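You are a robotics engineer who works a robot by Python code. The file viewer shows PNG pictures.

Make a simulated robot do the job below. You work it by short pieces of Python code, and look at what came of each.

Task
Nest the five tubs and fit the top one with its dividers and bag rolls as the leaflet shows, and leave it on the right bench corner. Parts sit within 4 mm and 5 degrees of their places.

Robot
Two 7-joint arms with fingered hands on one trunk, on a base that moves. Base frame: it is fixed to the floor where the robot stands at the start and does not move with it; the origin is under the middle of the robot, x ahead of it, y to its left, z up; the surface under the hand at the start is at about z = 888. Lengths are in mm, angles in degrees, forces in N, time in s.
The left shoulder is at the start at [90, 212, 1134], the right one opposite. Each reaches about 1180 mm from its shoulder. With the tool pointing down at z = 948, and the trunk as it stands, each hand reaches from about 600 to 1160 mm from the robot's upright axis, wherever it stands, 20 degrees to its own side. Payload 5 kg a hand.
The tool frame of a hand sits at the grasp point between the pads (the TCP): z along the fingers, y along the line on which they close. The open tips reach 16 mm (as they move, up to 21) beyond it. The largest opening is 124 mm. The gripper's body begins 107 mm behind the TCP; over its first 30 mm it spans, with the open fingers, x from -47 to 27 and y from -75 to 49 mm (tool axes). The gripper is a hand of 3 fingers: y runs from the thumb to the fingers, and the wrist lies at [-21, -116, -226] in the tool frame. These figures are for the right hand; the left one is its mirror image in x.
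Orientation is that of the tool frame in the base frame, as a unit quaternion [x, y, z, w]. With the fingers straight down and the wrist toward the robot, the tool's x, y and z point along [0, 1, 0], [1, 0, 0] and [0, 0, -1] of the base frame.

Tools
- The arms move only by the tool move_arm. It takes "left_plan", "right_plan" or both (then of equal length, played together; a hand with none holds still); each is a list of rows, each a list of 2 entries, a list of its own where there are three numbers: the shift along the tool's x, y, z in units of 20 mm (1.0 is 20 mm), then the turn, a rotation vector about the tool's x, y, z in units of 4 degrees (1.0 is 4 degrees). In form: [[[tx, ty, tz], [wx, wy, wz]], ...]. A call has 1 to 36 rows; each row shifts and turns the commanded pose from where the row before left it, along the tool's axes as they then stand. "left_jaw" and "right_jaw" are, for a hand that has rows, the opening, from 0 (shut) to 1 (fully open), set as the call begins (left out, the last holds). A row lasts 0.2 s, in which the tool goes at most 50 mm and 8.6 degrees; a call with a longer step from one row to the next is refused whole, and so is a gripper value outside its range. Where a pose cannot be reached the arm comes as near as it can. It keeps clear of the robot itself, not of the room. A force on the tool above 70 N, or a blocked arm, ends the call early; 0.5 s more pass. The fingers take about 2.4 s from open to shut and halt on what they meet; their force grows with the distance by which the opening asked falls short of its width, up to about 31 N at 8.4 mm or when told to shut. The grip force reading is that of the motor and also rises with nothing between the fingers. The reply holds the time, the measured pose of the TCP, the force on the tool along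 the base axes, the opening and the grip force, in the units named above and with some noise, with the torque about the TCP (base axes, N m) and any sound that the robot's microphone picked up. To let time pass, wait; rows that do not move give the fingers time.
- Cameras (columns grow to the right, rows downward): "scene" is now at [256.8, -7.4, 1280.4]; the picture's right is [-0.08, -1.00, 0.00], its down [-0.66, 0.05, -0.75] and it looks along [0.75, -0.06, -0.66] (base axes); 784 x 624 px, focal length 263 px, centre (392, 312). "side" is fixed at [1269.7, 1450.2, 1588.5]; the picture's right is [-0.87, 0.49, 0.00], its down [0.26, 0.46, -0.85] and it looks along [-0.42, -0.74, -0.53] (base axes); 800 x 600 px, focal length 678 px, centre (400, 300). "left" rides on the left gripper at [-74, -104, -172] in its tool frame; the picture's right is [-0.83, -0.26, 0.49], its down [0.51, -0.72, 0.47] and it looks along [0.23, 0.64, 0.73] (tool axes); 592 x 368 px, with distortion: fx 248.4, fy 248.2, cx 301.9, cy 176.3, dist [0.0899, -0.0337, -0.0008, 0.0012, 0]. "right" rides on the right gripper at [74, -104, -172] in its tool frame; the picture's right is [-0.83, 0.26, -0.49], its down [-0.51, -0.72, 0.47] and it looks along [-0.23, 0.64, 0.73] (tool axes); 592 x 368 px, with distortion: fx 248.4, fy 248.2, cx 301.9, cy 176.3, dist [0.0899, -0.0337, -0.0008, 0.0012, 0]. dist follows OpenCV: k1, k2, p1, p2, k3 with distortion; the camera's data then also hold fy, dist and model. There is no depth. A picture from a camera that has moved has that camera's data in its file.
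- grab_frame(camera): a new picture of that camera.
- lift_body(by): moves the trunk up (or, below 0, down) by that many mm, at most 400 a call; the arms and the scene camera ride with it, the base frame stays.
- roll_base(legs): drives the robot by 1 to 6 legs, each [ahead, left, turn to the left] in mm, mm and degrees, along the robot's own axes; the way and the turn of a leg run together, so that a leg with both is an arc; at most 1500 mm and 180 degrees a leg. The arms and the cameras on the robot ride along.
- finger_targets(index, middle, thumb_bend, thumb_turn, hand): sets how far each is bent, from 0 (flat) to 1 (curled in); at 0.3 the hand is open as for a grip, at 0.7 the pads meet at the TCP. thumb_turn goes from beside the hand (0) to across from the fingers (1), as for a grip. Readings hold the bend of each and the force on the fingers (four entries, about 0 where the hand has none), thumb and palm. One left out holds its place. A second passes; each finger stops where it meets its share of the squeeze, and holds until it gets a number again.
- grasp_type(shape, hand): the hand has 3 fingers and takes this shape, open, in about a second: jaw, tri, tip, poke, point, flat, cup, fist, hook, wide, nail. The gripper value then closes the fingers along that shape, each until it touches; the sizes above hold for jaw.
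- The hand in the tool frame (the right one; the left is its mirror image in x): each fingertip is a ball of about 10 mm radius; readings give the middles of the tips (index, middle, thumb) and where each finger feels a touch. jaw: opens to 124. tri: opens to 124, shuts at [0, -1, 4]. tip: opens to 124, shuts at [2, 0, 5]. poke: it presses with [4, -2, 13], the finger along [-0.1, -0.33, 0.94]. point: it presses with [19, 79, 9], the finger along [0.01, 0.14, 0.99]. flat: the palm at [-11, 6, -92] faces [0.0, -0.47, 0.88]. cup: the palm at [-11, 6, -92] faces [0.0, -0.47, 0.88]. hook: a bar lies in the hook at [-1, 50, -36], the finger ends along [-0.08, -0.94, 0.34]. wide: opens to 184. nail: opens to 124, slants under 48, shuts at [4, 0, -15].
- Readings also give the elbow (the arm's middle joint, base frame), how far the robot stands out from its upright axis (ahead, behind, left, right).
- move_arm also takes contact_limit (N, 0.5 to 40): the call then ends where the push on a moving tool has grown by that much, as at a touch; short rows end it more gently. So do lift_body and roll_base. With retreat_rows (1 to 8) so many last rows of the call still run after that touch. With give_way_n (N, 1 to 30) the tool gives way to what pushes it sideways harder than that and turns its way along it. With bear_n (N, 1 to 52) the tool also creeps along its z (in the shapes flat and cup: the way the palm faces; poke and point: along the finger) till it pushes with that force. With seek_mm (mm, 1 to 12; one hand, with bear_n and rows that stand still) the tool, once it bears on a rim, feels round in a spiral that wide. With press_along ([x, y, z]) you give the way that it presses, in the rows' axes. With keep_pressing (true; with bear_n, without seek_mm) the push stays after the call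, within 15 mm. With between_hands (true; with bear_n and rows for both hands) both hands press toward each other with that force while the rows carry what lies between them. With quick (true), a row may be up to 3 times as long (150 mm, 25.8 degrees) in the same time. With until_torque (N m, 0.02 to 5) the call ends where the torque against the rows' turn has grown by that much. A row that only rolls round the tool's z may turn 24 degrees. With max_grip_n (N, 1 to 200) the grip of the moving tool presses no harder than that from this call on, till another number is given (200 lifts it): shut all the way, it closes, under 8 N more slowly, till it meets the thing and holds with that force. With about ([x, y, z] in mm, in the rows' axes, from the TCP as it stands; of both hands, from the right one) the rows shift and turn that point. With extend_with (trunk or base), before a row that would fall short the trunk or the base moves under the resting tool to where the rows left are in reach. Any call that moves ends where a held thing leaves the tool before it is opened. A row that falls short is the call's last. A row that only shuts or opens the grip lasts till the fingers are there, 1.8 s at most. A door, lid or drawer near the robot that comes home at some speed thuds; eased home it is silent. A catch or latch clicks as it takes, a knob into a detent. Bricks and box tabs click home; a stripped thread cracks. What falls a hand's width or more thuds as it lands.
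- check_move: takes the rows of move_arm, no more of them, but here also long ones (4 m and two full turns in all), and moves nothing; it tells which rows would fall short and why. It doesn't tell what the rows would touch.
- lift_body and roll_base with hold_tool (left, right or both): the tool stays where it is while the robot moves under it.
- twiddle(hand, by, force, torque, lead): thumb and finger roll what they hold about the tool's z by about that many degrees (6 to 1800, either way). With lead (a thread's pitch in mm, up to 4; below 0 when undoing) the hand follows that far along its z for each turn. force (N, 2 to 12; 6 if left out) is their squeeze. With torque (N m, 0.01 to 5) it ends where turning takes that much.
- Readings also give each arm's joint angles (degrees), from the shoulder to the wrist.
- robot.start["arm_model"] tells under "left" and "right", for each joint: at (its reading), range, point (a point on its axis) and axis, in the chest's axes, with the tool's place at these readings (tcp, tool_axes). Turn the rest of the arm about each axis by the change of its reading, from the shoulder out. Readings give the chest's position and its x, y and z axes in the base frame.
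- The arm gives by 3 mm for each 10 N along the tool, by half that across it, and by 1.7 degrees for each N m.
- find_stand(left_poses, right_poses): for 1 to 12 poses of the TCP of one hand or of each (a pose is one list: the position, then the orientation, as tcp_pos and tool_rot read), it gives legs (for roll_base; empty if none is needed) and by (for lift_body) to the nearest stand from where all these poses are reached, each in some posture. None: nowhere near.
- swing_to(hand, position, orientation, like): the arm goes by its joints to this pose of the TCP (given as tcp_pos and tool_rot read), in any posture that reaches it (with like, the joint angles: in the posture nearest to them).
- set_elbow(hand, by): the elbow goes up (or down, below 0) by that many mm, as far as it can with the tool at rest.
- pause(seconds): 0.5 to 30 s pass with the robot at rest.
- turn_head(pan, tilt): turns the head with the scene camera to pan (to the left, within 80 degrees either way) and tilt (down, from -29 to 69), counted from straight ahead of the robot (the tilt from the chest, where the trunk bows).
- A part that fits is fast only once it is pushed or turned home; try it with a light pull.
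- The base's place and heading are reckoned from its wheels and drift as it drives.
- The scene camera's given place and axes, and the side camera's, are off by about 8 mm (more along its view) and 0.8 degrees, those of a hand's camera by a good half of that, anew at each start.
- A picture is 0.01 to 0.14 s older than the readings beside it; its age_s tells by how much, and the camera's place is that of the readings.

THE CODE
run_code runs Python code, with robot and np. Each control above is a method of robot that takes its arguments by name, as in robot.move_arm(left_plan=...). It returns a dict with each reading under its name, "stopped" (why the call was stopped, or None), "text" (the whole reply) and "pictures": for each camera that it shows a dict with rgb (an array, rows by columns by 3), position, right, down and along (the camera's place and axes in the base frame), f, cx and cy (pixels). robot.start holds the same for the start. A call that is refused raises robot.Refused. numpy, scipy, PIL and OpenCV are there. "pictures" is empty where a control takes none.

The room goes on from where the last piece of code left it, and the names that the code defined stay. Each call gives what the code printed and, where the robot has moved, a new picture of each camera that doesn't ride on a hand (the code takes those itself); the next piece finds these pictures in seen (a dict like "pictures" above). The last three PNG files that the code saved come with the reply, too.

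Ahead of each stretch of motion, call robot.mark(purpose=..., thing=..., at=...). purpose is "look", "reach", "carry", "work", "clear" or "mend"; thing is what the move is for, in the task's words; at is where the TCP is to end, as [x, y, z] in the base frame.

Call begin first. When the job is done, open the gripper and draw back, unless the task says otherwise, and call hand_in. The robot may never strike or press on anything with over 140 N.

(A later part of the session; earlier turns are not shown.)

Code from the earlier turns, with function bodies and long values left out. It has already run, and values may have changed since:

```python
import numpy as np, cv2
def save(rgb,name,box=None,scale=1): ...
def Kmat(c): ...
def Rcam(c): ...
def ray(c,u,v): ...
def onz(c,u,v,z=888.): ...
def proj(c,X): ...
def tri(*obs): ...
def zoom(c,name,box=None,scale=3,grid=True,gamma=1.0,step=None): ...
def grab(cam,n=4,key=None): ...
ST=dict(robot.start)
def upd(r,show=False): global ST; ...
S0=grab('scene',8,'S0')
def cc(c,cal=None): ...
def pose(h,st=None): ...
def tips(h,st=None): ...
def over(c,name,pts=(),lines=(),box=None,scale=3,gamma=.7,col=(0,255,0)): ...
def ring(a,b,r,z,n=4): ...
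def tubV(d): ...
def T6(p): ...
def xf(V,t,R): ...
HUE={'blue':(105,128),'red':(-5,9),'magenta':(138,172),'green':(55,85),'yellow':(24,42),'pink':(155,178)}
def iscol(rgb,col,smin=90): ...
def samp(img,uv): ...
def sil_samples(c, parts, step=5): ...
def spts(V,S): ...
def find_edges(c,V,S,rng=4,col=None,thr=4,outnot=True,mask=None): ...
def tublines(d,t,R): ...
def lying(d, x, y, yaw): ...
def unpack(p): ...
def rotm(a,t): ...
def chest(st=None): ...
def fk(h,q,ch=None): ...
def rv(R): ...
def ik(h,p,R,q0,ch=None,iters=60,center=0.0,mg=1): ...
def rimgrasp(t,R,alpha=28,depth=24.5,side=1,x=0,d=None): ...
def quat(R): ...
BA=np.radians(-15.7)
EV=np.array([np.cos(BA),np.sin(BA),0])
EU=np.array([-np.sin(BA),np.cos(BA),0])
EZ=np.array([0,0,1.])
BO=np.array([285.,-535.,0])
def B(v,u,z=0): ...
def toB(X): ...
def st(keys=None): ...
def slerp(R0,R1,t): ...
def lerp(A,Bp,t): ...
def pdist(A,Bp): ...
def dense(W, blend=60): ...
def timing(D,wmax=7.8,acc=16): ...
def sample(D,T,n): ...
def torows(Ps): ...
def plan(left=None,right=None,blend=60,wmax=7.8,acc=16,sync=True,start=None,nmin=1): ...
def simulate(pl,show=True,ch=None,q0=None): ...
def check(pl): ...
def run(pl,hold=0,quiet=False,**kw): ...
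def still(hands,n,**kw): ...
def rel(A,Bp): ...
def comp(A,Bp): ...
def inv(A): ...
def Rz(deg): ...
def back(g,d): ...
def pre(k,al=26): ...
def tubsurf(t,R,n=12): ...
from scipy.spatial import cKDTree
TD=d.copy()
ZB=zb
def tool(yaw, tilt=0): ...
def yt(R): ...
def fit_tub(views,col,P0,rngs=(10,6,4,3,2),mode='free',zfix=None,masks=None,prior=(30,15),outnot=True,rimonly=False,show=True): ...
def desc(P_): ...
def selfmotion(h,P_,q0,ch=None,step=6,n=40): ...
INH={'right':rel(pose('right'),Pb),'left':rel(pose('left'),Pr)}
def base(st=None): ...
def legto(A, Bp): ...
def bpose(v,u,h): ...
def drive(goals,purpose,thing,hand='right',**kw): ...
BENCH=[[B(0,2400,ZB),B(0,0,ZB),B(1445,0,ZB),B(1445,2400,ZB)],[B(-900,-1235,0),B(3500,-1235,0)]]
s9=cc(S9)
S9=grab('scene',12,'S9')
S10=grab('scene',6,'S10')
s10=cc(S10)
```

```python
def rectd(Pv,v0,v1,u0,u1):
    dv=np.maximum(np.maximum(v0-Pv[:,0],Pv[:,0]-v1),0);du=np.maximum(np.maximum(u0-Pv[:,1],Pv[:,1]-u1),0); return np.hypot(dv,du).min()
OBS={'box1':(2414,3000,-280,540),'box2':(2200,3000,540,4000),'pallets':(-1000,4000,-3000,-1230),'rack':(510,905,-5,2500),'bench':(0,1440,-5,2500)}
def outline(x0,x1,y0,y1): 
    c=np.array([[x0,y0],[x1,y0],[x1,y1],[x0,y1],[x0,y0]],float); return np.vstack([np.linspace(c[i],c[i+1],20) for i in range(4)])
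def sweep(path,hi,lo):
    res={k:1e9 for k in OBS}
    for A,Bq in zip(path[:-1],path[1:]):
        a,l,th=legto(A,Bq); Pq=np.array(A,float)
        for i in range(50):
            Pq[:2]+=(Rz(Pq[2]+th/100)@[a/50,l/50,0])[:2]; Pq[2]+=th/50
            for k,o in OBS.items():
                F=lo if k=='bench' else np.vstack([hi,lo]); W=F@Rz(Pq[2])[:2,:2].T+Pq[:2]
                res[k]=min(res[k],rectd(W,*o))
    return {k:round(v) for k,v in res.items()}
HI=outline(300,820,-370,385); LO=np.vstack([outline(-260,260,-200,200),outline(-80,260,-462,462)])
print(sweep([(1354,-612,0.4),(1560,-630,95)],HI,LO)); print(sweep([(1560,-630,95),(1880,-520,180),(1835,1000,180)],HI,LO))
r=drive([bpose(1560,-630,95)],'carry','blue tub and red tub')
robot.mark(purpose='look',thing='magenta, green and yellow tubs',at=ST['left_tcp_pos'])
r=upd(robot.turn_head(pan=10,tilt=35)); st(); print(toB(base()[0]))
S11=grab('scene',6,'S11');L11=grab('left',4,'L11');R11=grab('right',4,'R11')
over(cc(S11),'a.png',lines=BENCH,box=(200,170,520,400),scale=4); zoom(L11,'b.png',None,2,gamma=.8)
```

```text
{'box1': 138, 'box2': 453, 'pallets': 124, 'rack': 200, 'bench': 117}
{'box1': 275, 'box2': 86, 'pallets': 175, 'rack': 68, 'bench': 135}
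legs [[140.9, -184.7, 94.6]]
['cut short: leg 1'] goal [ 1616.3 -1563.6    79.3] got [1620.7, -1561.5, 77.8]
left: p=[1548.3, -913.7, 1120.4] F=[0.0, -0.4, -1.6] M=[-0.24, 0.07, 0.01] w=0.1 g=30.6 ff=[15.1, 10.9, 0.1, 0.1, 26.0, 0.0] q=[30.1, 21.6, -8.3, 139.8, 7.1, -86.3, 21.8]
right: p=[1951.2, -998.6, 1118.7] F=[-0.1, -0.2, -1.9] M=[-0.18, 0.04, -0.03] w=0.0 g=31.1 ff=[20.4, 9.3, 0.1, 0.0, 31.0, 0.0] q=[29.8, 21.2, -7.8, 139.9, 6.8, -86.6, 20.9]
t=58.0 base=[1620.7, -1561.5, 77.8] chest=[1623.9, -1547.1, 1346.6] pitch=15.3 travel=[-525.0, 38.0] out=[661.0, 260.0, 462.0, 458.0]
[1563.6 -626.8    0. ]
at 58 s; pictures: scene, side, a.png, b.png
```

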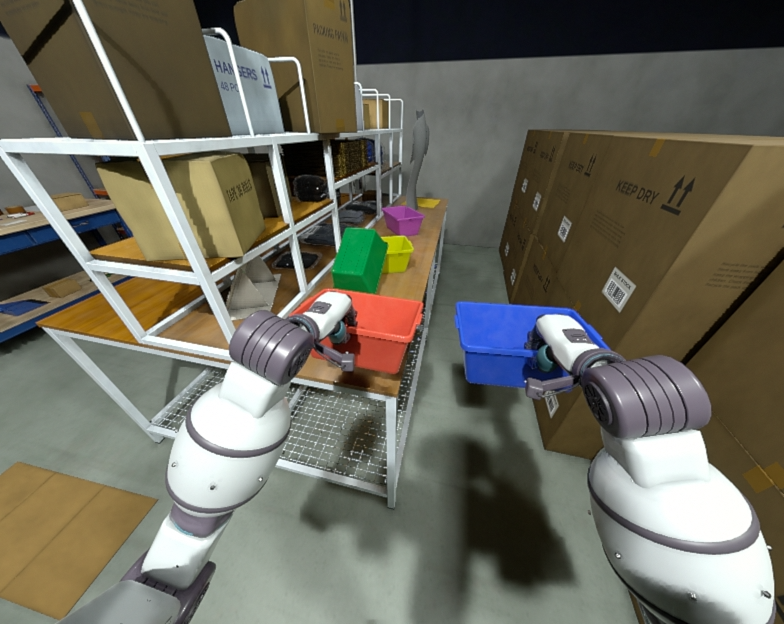

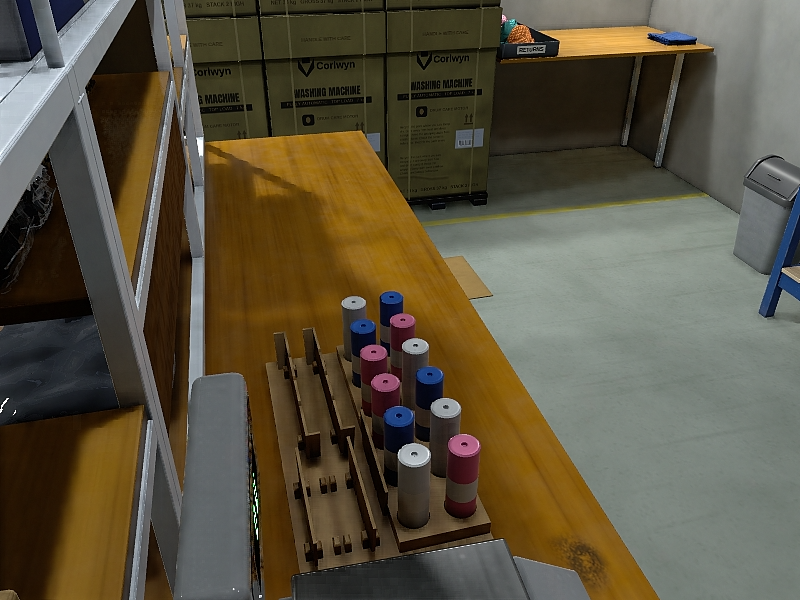

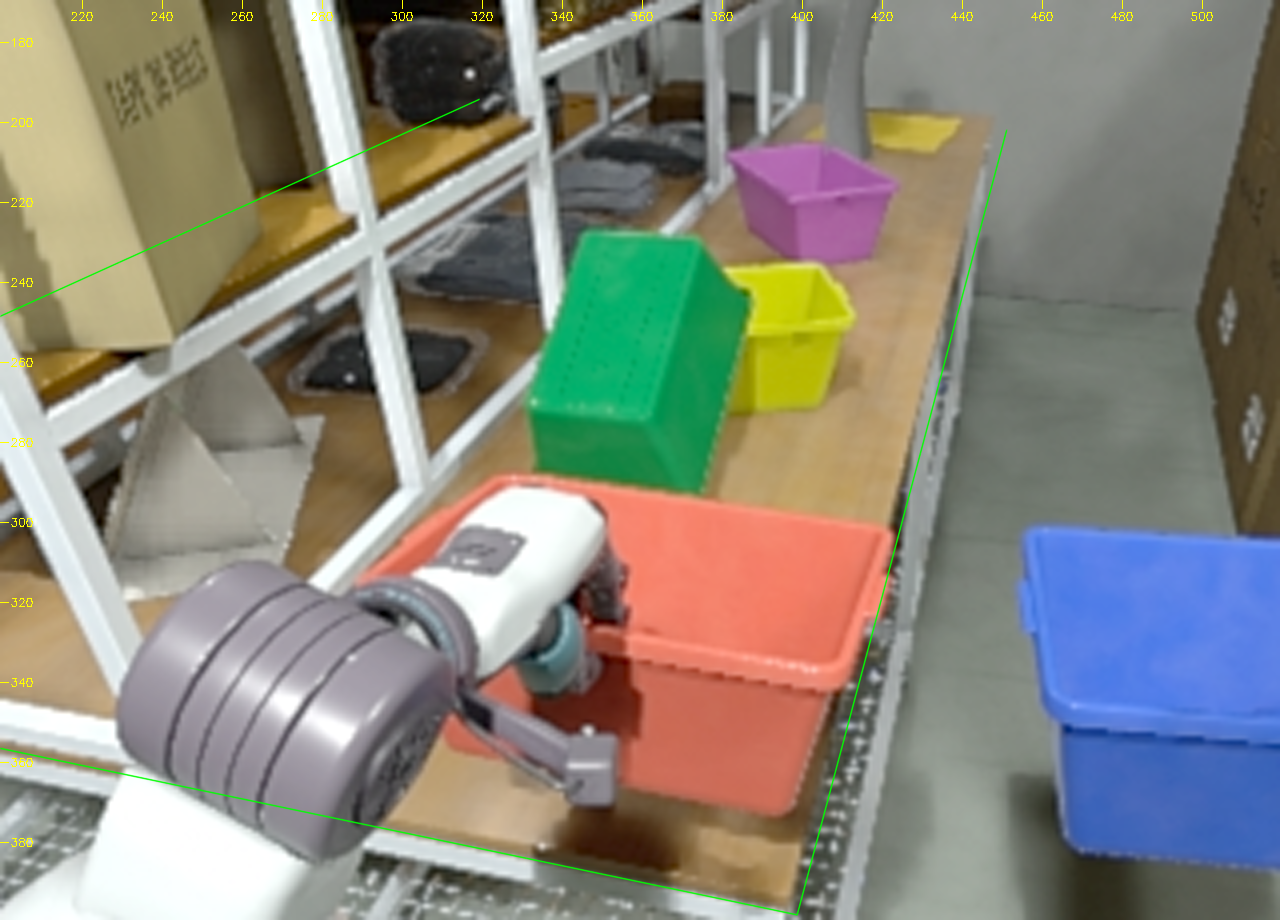

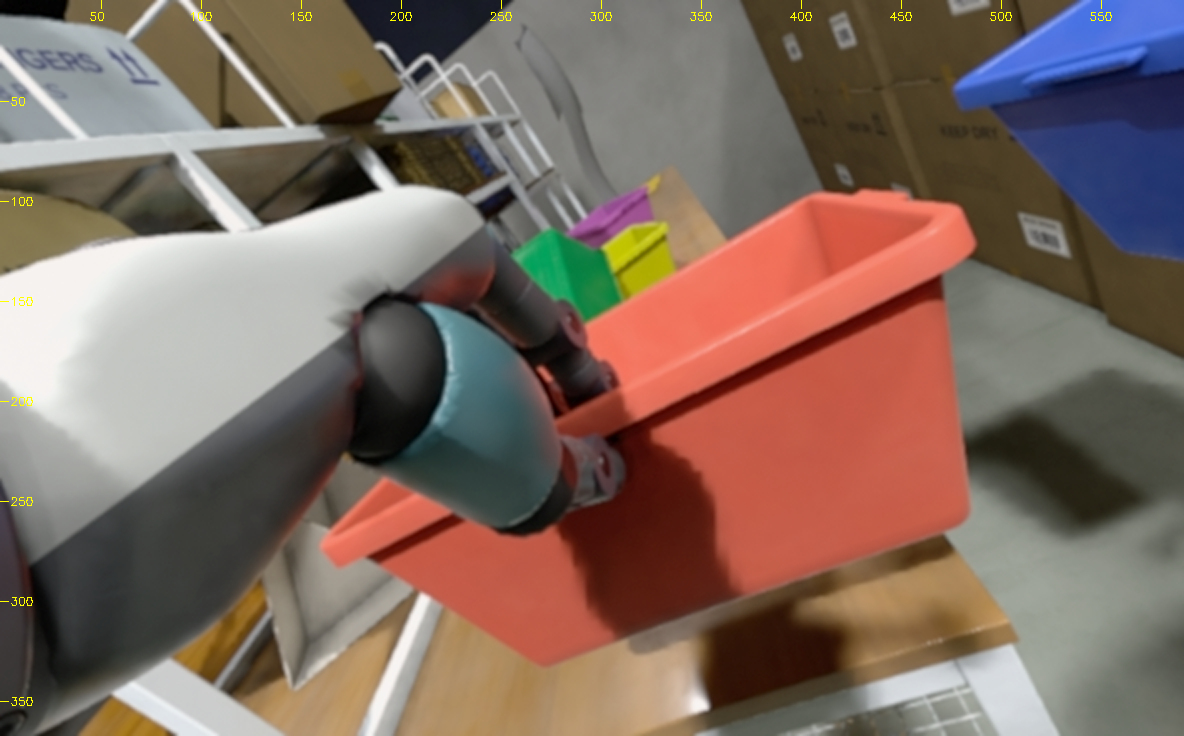

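```python
s11=cc(S11);l11=cc(L11);r11=cc(R11)
for n,p_ in [('corner',(397.5,395.5)),('edge',(447,199)),('edge',(424,290)),('end',(290,373)),('rail',(305,293)),('rail',(380,219)),('box2',(511,305)),('box1',(547,450))]: print(n,toB(onz(s11,*p_,z=ZB if 'box' not in n else 0)))
def upright(X,head): return np.array([X[0],X[1],ZB]),Rz(head)
def multistart(views,col,starts,mode,score_rng=2,**kw):
    best=[]
    for P0 in starts:
        try: P_=fit_tub(views,col,P0,rngs=(12,8,5,3,2),mode=mode,show=False,**kw)
        except Exception as e: continue
        best.append((tubscore(views,col,P_),P_))
    best.sort(key=lambda x:-x[0]); print(col,[round(b[0],2) for b in best[:5]]); return best[0][1]
def tubmask(c,P_):
    m=np.zeros(c['rgb'].shape[:2],np.uint8)
    for V in tubV(TD): cv2.fillConvexPoly(m,cv2.convexHull(proj(c,xf(V,*P_)).round().astype(np.int32)),1)
    return m>0
def tubscore(views,col,P_):
    s=0
    for c in views:
        ic=iscol(c['rgb'],col).reshape(c['rgb'].shape[:2]); m=tubmask(c,P_); near=cv2.dilate(m.astype(np.uint8),np.ones((31,31)))>0
        s+=(ic&m).sum()/max(1,(ic&near).sum()+.3*(m&~ic).sum())
    return s/len(views)
HUE['yellow']=(27,40)
V3=[s11,l11,cc(S10)]
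Pm=multistart(V3,'magenta',[upright(B(1140,1430),h) for h in range(0,180,20)],'flat',zfix=True)
Py=multistart(V3+[cc(S0)],'yellow',[upright(B(1190,800),h) for h in range(0,180,20)],'flat',zfix=True)
def lean(v,u,head,sl=25):
    X=np.array([np.cos(np.radians(head)),np.sin(np.radians(head)),0]); Xa=X*np.cos(np.radians(sl))+EZ*np.sin(np.radians(sl)); Z=X*np.sin(np.radians(sl))-EZ*np.cos(np.radians(sl))
    R=np.c_[Xa,np.cross(Z,Xa),Z]; t=B(v,u); t[2]=ZB-(np.vstack(tubV(TD))@R.T)[:,2].min(); return t,R
Pg=multistart(V3+[cc(S0)],'green',[lean(1090,u,h) for h in(55,65,75,85,95) for u in(440,490)],'free')
def descB(P_):
    t,R=P_; X=R[:,0]; W=toB(tubsurf(*P_)); return f"B={toB(t).round(0)} Xhead={(np.degrees(np.arctan2(X[1],X[0])-BA)):.1f} Xslope={np.degrees(np.arcsin(X[2])):.1f} Yslope={np.degrees(np.arcsin(R[2,1])):.1f} v {W[:,0].min():.0f}..{W[:,0].max():.0f} u {W[:,1].min():.0f}..{W[:,1].max():.0f} z {W[:,2].min():.0f}..{W[:,2].max():.0f}"
Pb=fit_tub([r11,s11],'blue',comp(pose('right'),INH['right']),rngs=(24,16,10,6,4,3,2));Pr=fit_tub([l11,s11],'red',comp(pose('left'),INH['left']),rngs=(30,24,20,16,10,6,4,3,2))
for P_ in(Pm,Py,Pg,Pb,Pr): print(descB(P_))
for h,P_ in(('left',Pr),('right',Pb)): print(h,'tips in tub',xf(tips(h),*inv(P_)).round(0).tolist())
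Ls=sum([tublines(TD,*P_) for P_ in(Pm,Py,Pg,Pb,Pr)],[])
over(s11,'a.png',lines=Ls,box=(280,190,620,400),scale=4,col=(255,255,255)); over(l11,'b.png',lines=Ls,scale=2,col=(255,255,255))
```

```text
corner [1439.8    7.7  889.3]
edge [1396.1 2517.7  889.3]
edge [1429.   610.8  889.3]
end [1097.3    8.6  889.3]
rail [903.5 451.7 889.3]
rail [ 915.7 1656.1  889.3]
box2 [2195.2 2036.4    0. ]
box1 [2218.3  505.7    0. ]
magenta [np.float64(0.9), np.float64(0.9), np.float64(0.9), np.float64(0.88), np.float64(0.86)]
yellow [np.float64(0.68), np.float64(0.65), np.float64(0.64), np.float64(0.64), np.float64(0.64)]
green [np.float64(0.74), np.float64(0.74), np.float64(0.74), np.float64(0.74), np.float64(0.74)]
blue n [186, 37] med 0.5 dx [ 4.5 -3.   1.8  0.3  0.4 -2. ]
red n [184, 36] med 0.48 dx [ 19.   -2.5  -4.8  -3.3   4.3 -15.5]
B=[1143. 1418.  889.] Xhead=127.5 Xslope=0.0 Yslope=0.0 v 976..1309 u 1242..1594 z 889..1024
B=[1183.  844.  889.] Xhead=118.0 Xslope=0.0 Yslope=0.0 v 1028..1339 u 668..1021 z 889..1024
B=[1127.  527. 1092.] Xhead=91.8 Xslope=28.3 Yslope=-0.7 v 1017..1229 u 418..728 z 901..1150
B=[1727.   87.  999.] Xhead=185.9 Xslope=-0.9 Yslope=4.7 v 1563..1884 u -19..213 z 992..1144
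B=[1317.   53.  996.] Xhead=179.1 Xslope=0.5 Yslope=9.2 v 1164..1472 u -31..178 z 984..1146
left tips in tub [[-12.0, 84.0, 112.0], [14.0, 85.0, 112.0], [-1.0, 99.0, 103.0]]
right tips in tub [[12.0, 84.0, 111.0], [-13.0, 84.0, 113.0], [4.0, 98.0, 105.0]]
at 58 s; pictures: a.png, b.png
```

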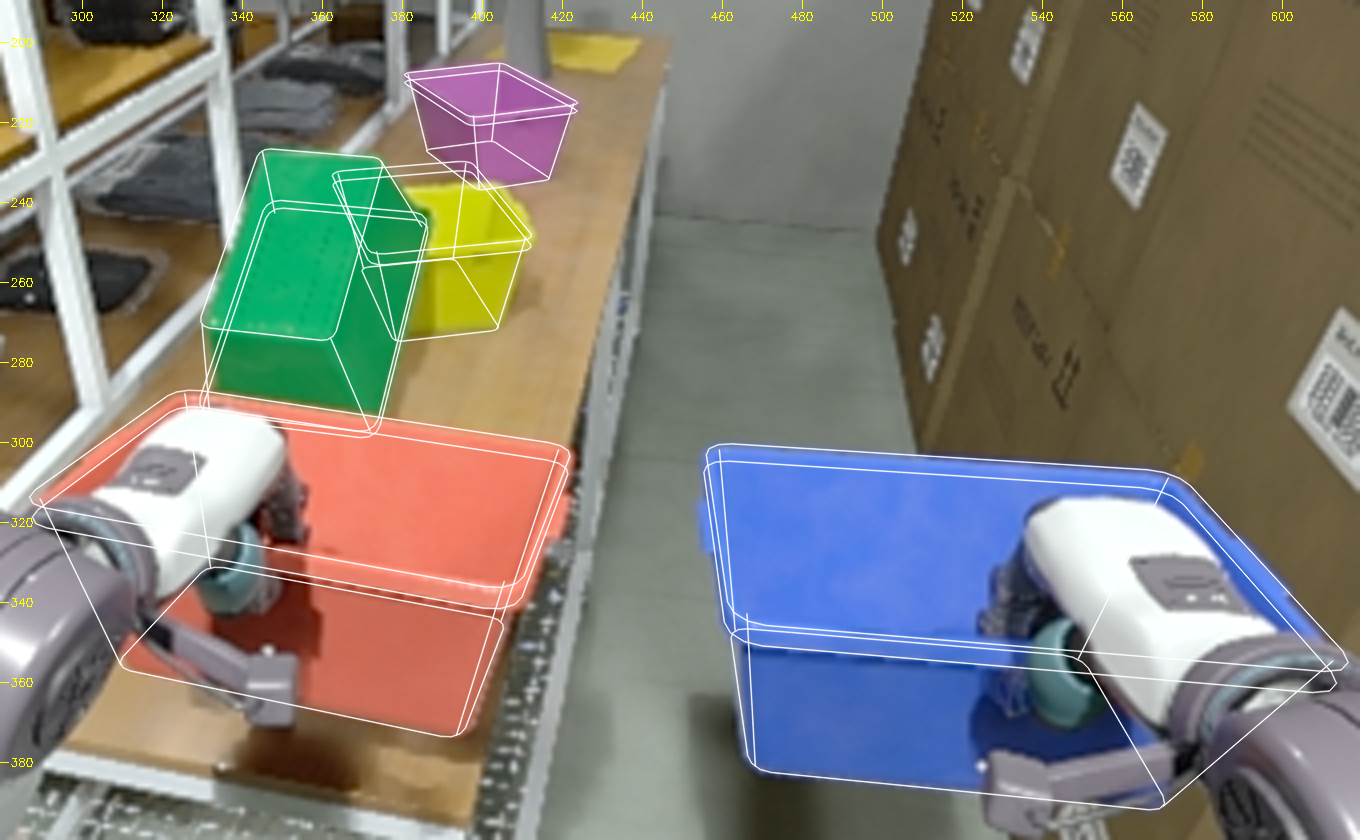

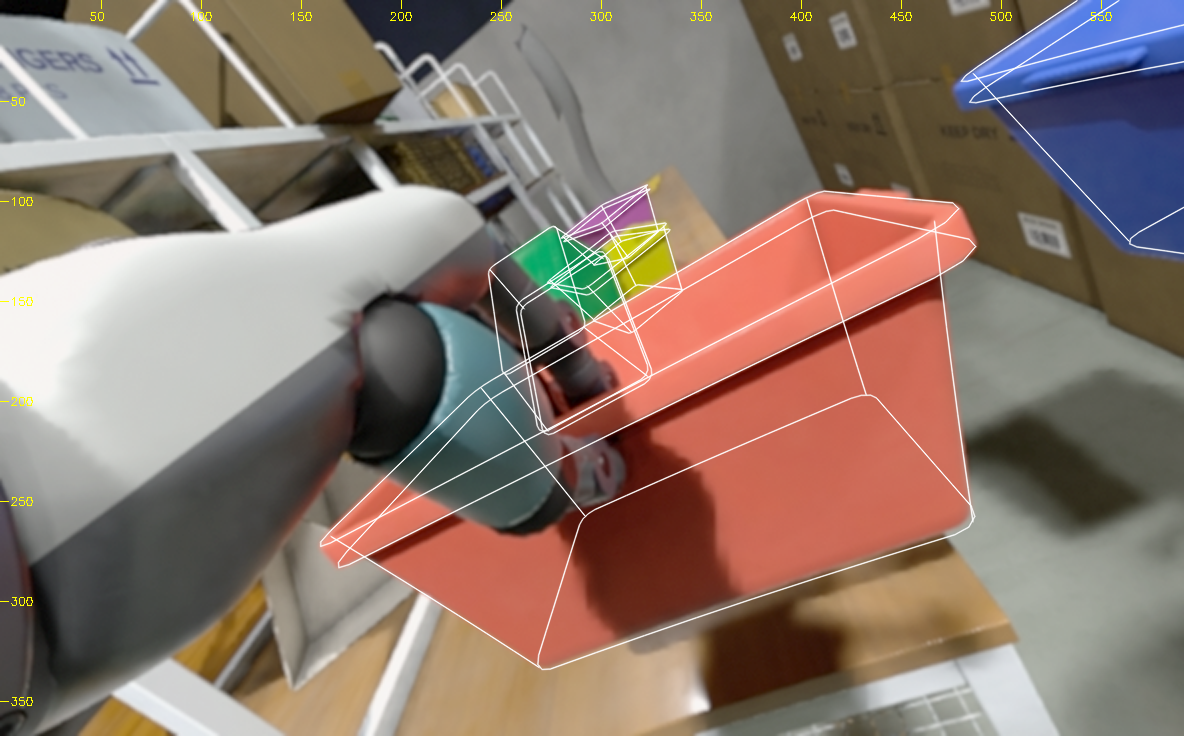

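```python
def setframe(Xw,vu,ang):
    global BA,EV,EU,BO,BENCH
    BA=np.radians(ang); EV=np.array([np.cos(BA),np.sin(BA),0]); EU=np.array([-np.sin(BA),np.cos(BA),0]); BO=np.array([Xw[0],Xw[1],0.])-EV*vu[0]-EU*vu[1]
    BENCH=[[B(0,2500,ZB),B(0,0,ZB),B(1440,0,ZB),B(1440,2500,ZB)],[B(-900,-1235,0),B(3500,-1235,0)]]
setframe(B(1439.8,7.7),(1440,0),-14.7)
INH={'right':rel(pose('right'),Pb),'left':rel(pose('left'),Pr)}
def L(x,y,z,yaw=0,tilt=0): return comp(base(),(np.array([x,y,z],float),tool(yaw,tilt)))
pl=plan(left=[L(630,205,1335,0,32)],right=[L(630,-205,1335,0,32)]); simulate(pl); check(pl)
b=toB(base()[0]); h=ST['robot x, y, heading'][2]-np.degrees(BA)
path=[(b[0],b[1],h),(1930,-520,180),(1835,100,180),(1825,1000,180)]
print(path[0],sweep(path,HI,LO))
robot.mark(purpose='carry',thing='blue tub and red tub',at=pl['right'][-1][0].tolist())
r=run(pl); st()
```

```text
left 8 rows err [0. 0.] q end [  64.   34.  -17.  138.   25. -104.   36.] margin [ 98.  46. 130.   3. 139.  10. 136.] elbow [ 1234. -1114.  1101.]
right 8 rows err [0. 0.] q end [  63.   34.  -16.  138.   24. -105.   36.] margin [ 97.  45. 131.   3. 140.  10. 136.] elbow [ 2155. -1310.  1098.]
every row is in reach
left fingertips at the last pose, as now bent (base frame): [[1567.0, -894.0, 1336.0], [1542.0, -888.0, 1336.0], [1553.0, -907.0, 1329.0]]
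right fingertips at the last pose, as now bent (base frame): [[1948.0, -982.0, 1335.0], [1971.0, -986.0, 1336.0], [1953.0, -997.0, 1328.0]]
(np.float64(1552.7469724833027), np.float64(-636.526714106816), np.float64(92.5)) {'box1': 228, 'box2': 108, 'pallets': 164, 'rack': 88, 'bench': 125}
| left joints allow a turn about the tool's z of: [250.0, -10.0] right joints allow a turn about the tool's z of: [10.0, -240.0]
left off [ 3.6 -0.6  0. ] ang 0.3
right off [-0.6 -1.4  0.7] ang 0.1
left: p=[1557.1, -903.0, 1335.0] F=[0.0, -0.4, -1.2] M=[-0.19, 0.06, -0.07] w=0.1 g=30.9 ff=[22.1, 10.9, 0.0, 0.1, 33.5, 0.0] q=[60.5, 19.1, -8.2, 137.9, 14.8, -109.9, 21.0]
right: p=[1953.6, -990.4, 1335.7] F=[0.3, 0.6, -2.6] M=[-0.21, 0.05, 0.0] w=0.0 g=31.0 ff=[20.3, 9.2, 0.1, 0.0, 30.9, 0.0] q=[60.1, 19.1, -7.1, 138.3, 15.0, -110.3, 20.1]
t=60.2 base=[1620.7, -1561.5, 77.8] chest=[1623.7, -1547.1, 1346.6] pitch=15.3 travel=[-525.0, 38.0] out=[668.0, 260.0, 440.0, 441.0]
at 60 s; pictures: scene, side
```

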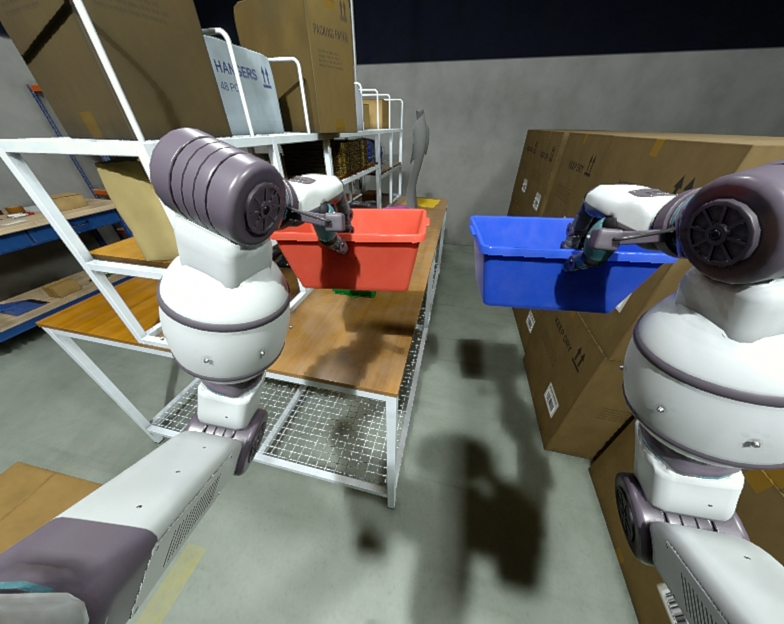

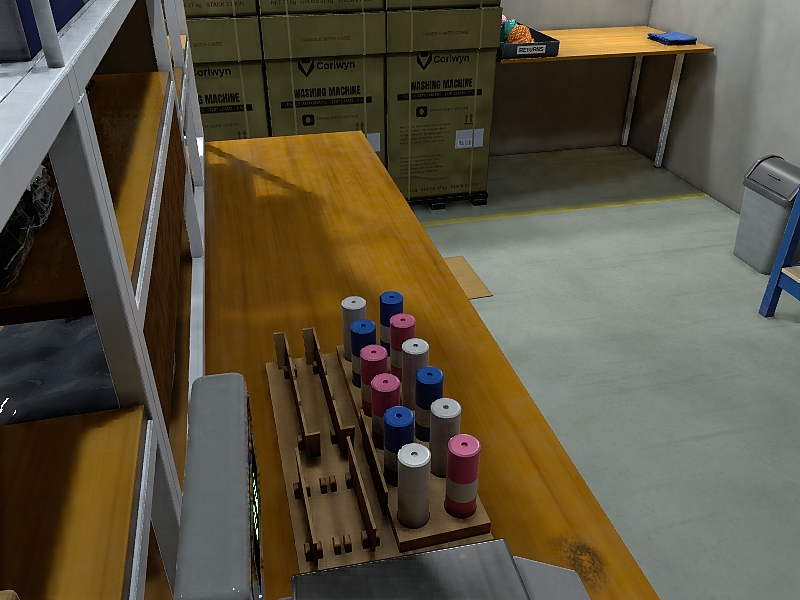

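```python
r=drive([bpose(1940,-520,180),bpose(1850,100,180)],'carry','blue tub and red tub')
robot.mark(purpose='look',thing='magenta, green and yellow tubs',at=ST['left_tcp_pos'])
r=upd(robot.turn_head(pan=-8,tilt=48)); st(); print(toB(base()[0]))
S12=grab('scene',6,'S12');R12=grab('right',4,'R12')
Ls=sum([tublines(TD,*P_) for P_ in(Pm,Py,Pg)],[])
over(cc(S12),'a.png',lines=BENCH+Ls,scale=1.7); over(cc(R12),'b.png',lines=BENCH+Ls,scale=2)
```

```text
legs [[-219.9, -388.6, 87.5], [90.0, -620.0, 0.0]]
['cut short: leg 1'] goal [2095.1 -924.5  165.3] got [2103.2, -906.6, 164.9]
left: p=[1445.1, -937.7, 1335.5] F=[-0.5, -0.2, -2.2] M=[-0.1, -0.2, 0.0] w=0.1 g=30.9 ff=[19.0, 11.7, 0.0, 0.0, 31.0, 0.1] q=[60.4, 19.1, -8.2, 137.9, 14.7, -109.9, 21.0]
right: p=[1553.3, -546.2, 1334.6] F=[-0.5, 0.1, -2.2] M=[-0.04, -0.19, -0.01] w=0.0 g=30.7 ff=[21.3, 8.8, 0.1, 0.0, 30.9, 0.0] q=[60.0, 19.1, -7.1, 138.3, 15.0, -110.3, 20.1]
t=71.5 base=[2103.1, -906.5, 164.9] chest=[2091.9, -904.3, 1345.4] pitch=15.3 travel=[-525.0, 38.0] out=[669.0, 260.0, 440.0, 441.0]
[1853.1  119.4    0. ]
at 72 s; pictures: scene, side, a.png, b.png
```

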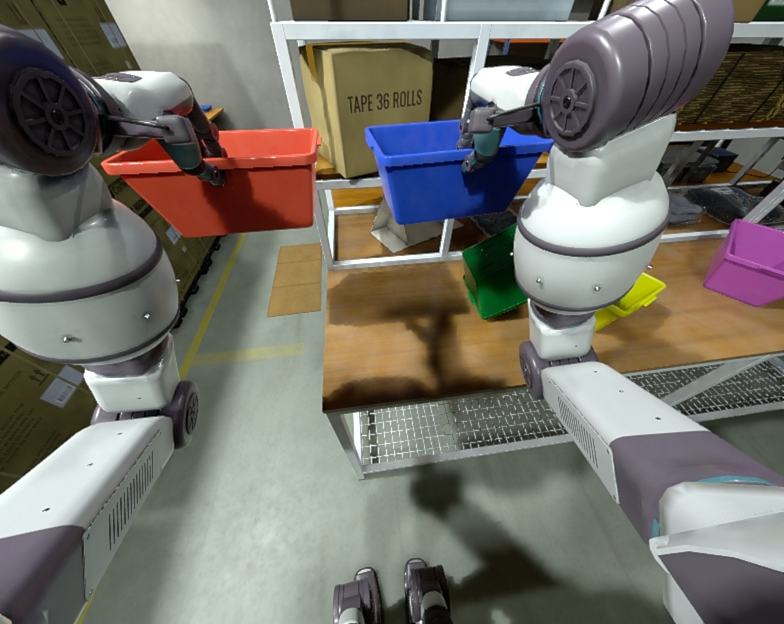

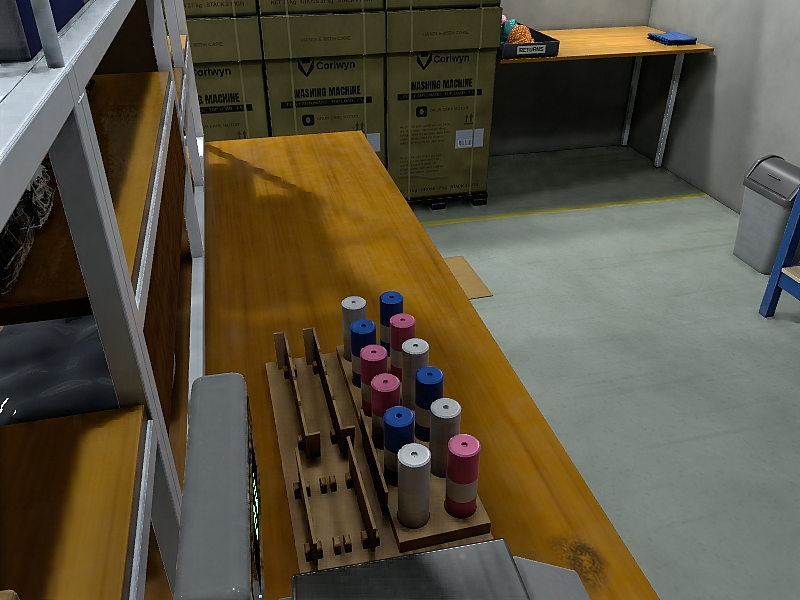

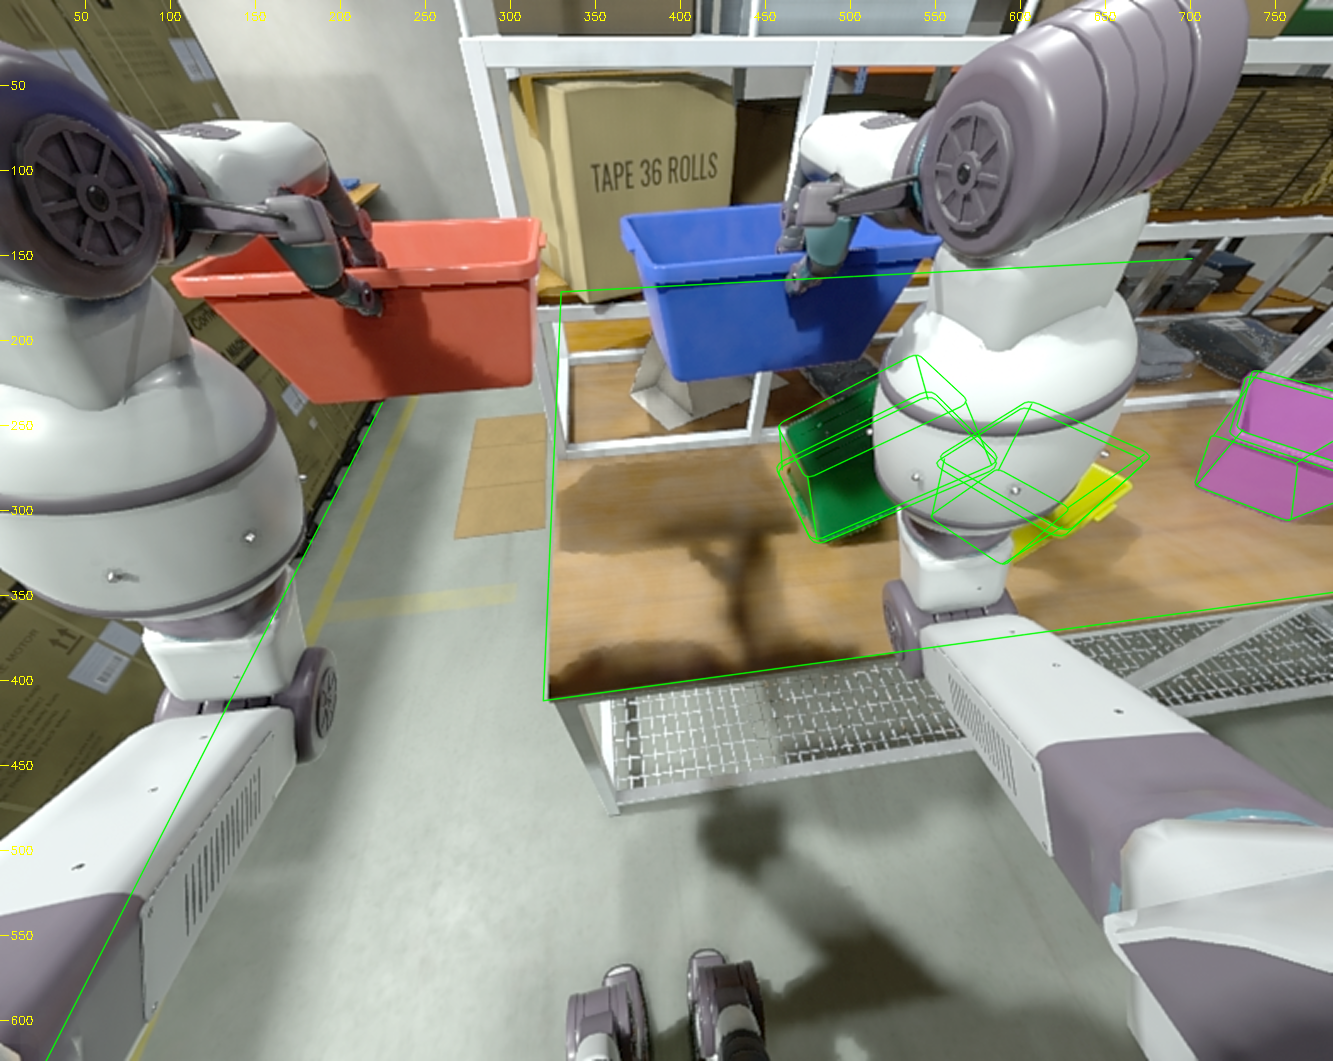

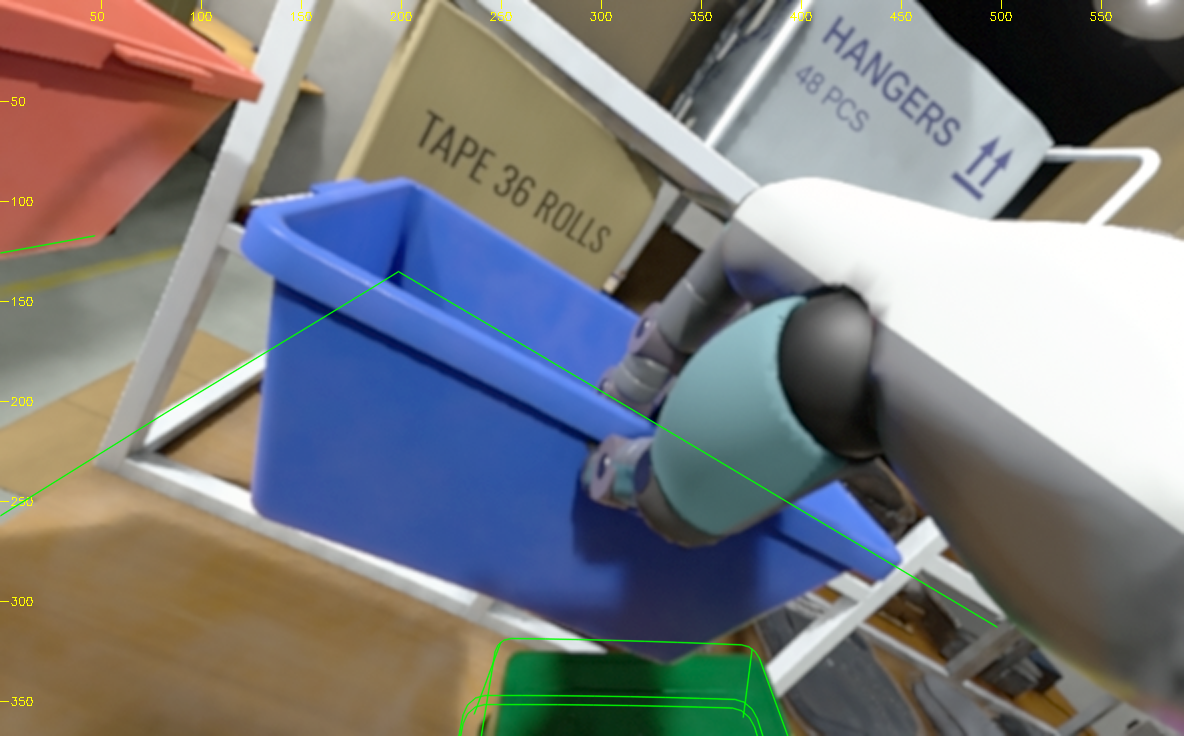

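```python
def inhand(h,col,extra=(),rngs=(24,16,10,6,4,3,2),n=3):
    c=cc(grab(h,n)); s=cc(grab('scene',n))
    P_=fit_tub([c,s]+list(extra),col,comp(pose(h),INH[h]),rngs=rngs); INH[h]=rel(pose(h),P_)
    print(descB(P_),'| tips',xf(tips(h),*inv(P_)).round(0).tolist()); return P_,c,s
Pb,c1,s=inhand('right','blue');Pr,c2,s=inhand('left','red')
NEST=(B(1130,190,ZB),Rz(np.degrees(BA)+270))
print(desc(NEST),desc(Pb))
def up(P_,dz): return (P_[0]+[0,0,dz],P_[1])
def tcp_for(h,P_): return comp(P_,inv(INH[h]))
g=tcp_for('right',NEST); print(rel(base(),g)[0],yt(g[1]))
pl=plan(right=[(*up(g,230),46,90),(*up(g,28),40)],left=[L(640,330,1230,0,35)]); simulate(pl); check(pl)
KG=cKDTree(tubsurf(*Pg))
for a,b in zip(pl['right'],pl['left']):
    A=tubsurf(*comp(a,INH['right']));Bq=tubsurf(*comp(b,INH['left'])); print(round(cKDTree(A).query(Bq)[0].min()),round(KG.query(A)[0].min()),end=' | ')
```

```text
blue n [171, 87] med 0.54 dx [-2.  -2.9 -2.9  0.1 -0.8  2. ]
B=[1140.  328. 1218.] Xhead=-85.9 Xslope=-0.9 Yslope=1.6 v 1025..1248 u 167..484 z 1214..1357 | tips [[12.0, 87.0, 114.0], [-13.0, 86.0, 114.0], [4.0, 100.0, 106.0]]
red n [179, 101] med 0.46 dx [-1.6 -5.8  1.   0.5  2.   6.9]
B=[1137.  -79. 1218.] Xhead=-87.9 Xslope=0.8 Yslope=3.3 v 1023..1237 u -233..78 z 1212..1359 | tips [[-8.0, 86.0, 114.0], [17.0, 85.0, 112.0], [2.0, 99.0, 105.0]]
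t=[1421.5 -654.8  889.3] Xhead=-104.7 Xslope=0.0 Yslope=0.0 Zz=1.00 t=[1466.1 -524.1 1218. ] Xhead=-100.6 Xslope=-0.9 Yslope=1.6 Zz=1.00
[ 630.6  -62.4 1003.4] (np.float64(-199.0), np.float64(33.6), np.float64(1.1))
left 11 rows err [0. 0.] q end [ 35.  49.  -0. 136.  28. -75.  35.] margin [101.  45. 137.   6. 136.   7. 137.] elbow [ 1792. -1418.  1058.]
right 11 rows err [0. 0.] q end [ 31.  22. -37. 132. -21. -80.  46.] margin [ 97.  42. 110.   4. 143.   6. 126.] elbow [2020. -502.  914.]
every row is in reach
left fingertips at the last pose, as now bent (base frame): [[1394.0, -1046.0, 1231.0], [1388.0, -1071.0, 1230.0], [1406.0, -1059.0, 1222.0]]
right fingertips at the last pose, as now bent (base frame): [[1501.0, -687.0, 1031.0], [1507.0, -664.0, 1032.0], [1516.0, -684.0, 1023.0]]
94 148 | 89 146 | 76 142 | 57 136 | 49 126 | 52 115 | 62 108 | 81 103 | 100 96 | 117 84 | 131 75 | 138 74 |
at 72 s; pictures: scene, side
```

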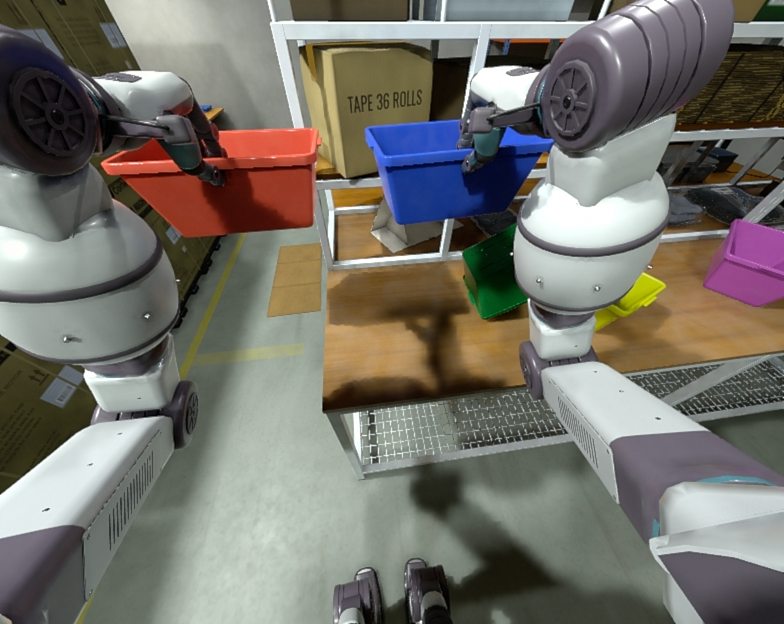

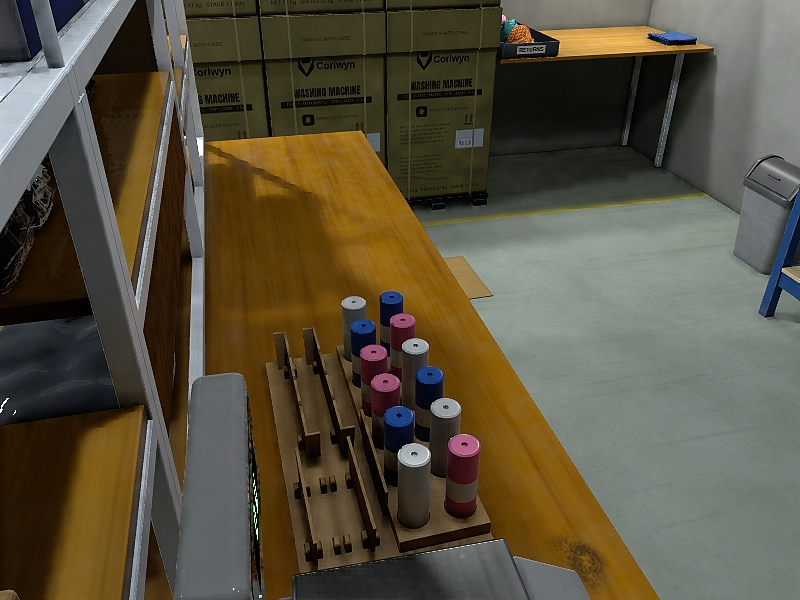

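```python
pl=plan(right=[(*up(g,230),46,90),(*up(g,25),40)],left=[L(640,320,1260,0,35)],sync=False)
for a,b in zip(pl['right'],pl['left']):
    A=tubsurf(*comp(a,INH['right']));Bq=tubsurf(*comp(b,INH['left'])); print(round(cKDTree(A).query(Bq)[0].min()),end=' | ')
robot.mark(purpose='carry',thing='blue tub',at=g[0].tolist())
r=run(pl,hold=1); st()
Pb,c1,s=inhand('right','blue',rngs=(12,8,5,3,2))
over(c1,'a.png',lines=tublines(TD,*Pb),scale=2,col=(255,255,255));over(s,'b.png',lines=tublines(TD,*Pb)+BENCH,box=(280,200,620,430),scale=4,col=(255,255,255))
```

```text
94 | 94 | 93 | 92 | 90 | 91 | 101 | 106 | 114 | 127 | 141 | 148 | | left joints allow a turn about the tool's z of: [240.0, -100.0] right joints allow a turn about the tool's z of: [100.0, -310.0]
left off [ 0.8  1.4 -0.7] ang 0.2
right off [-2.4 -0.6 -1.1] ang 0.2
left: p=[1402.6, -1047.3, 1259.3] F=[-0.4, -0.3, -1.7] M=[-0.01, -0.21, 0.01] w=0.1 g=31.5 ff=[19.7, 9.3, 0.0, 0.0, 29.5, 0.1] q=[42.0, 25.5, 8.4, 136.6, 24.0, -90.5, 12.7]
right: p=[1508.1, -682.6, 1027.3] F=[0.5, -0.1, -2.1] M=[-0.06, -0.22, 0.03] w=0.0 g=31.1 ff=[21.2, 8.5, 0.0, 0.1, 30.8, 0.0] q=[29.5, 19.4, -35.0, 131.1, -22.5, -77.9, 43.3]
t=74.5 base=[2103.1, -906.5, 164.9] chest=[2091.9, -904.4, 1345.5] pitch=15.3 travel=[-525.0, 38.0] out=[678.0, 260.0, 506.0, 438.0]
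blue n [169, 38] med 0.36 dx [ 1.6  0.3  1.6 -0.  -0.6 -0.3]
B=[1130.  190.  915.] Xhead=-90.4 Xslope=-0.3 Yslope=0.5 v 1026..1232 u 36..343 z 914..1051 | tips [[12.0, 86.0, 111.0], [-13.0, 85.0, 112.0], [4.0, 98.0, 104.0]]
at 75 s; pictures: scene, side, a.png, b.png
```

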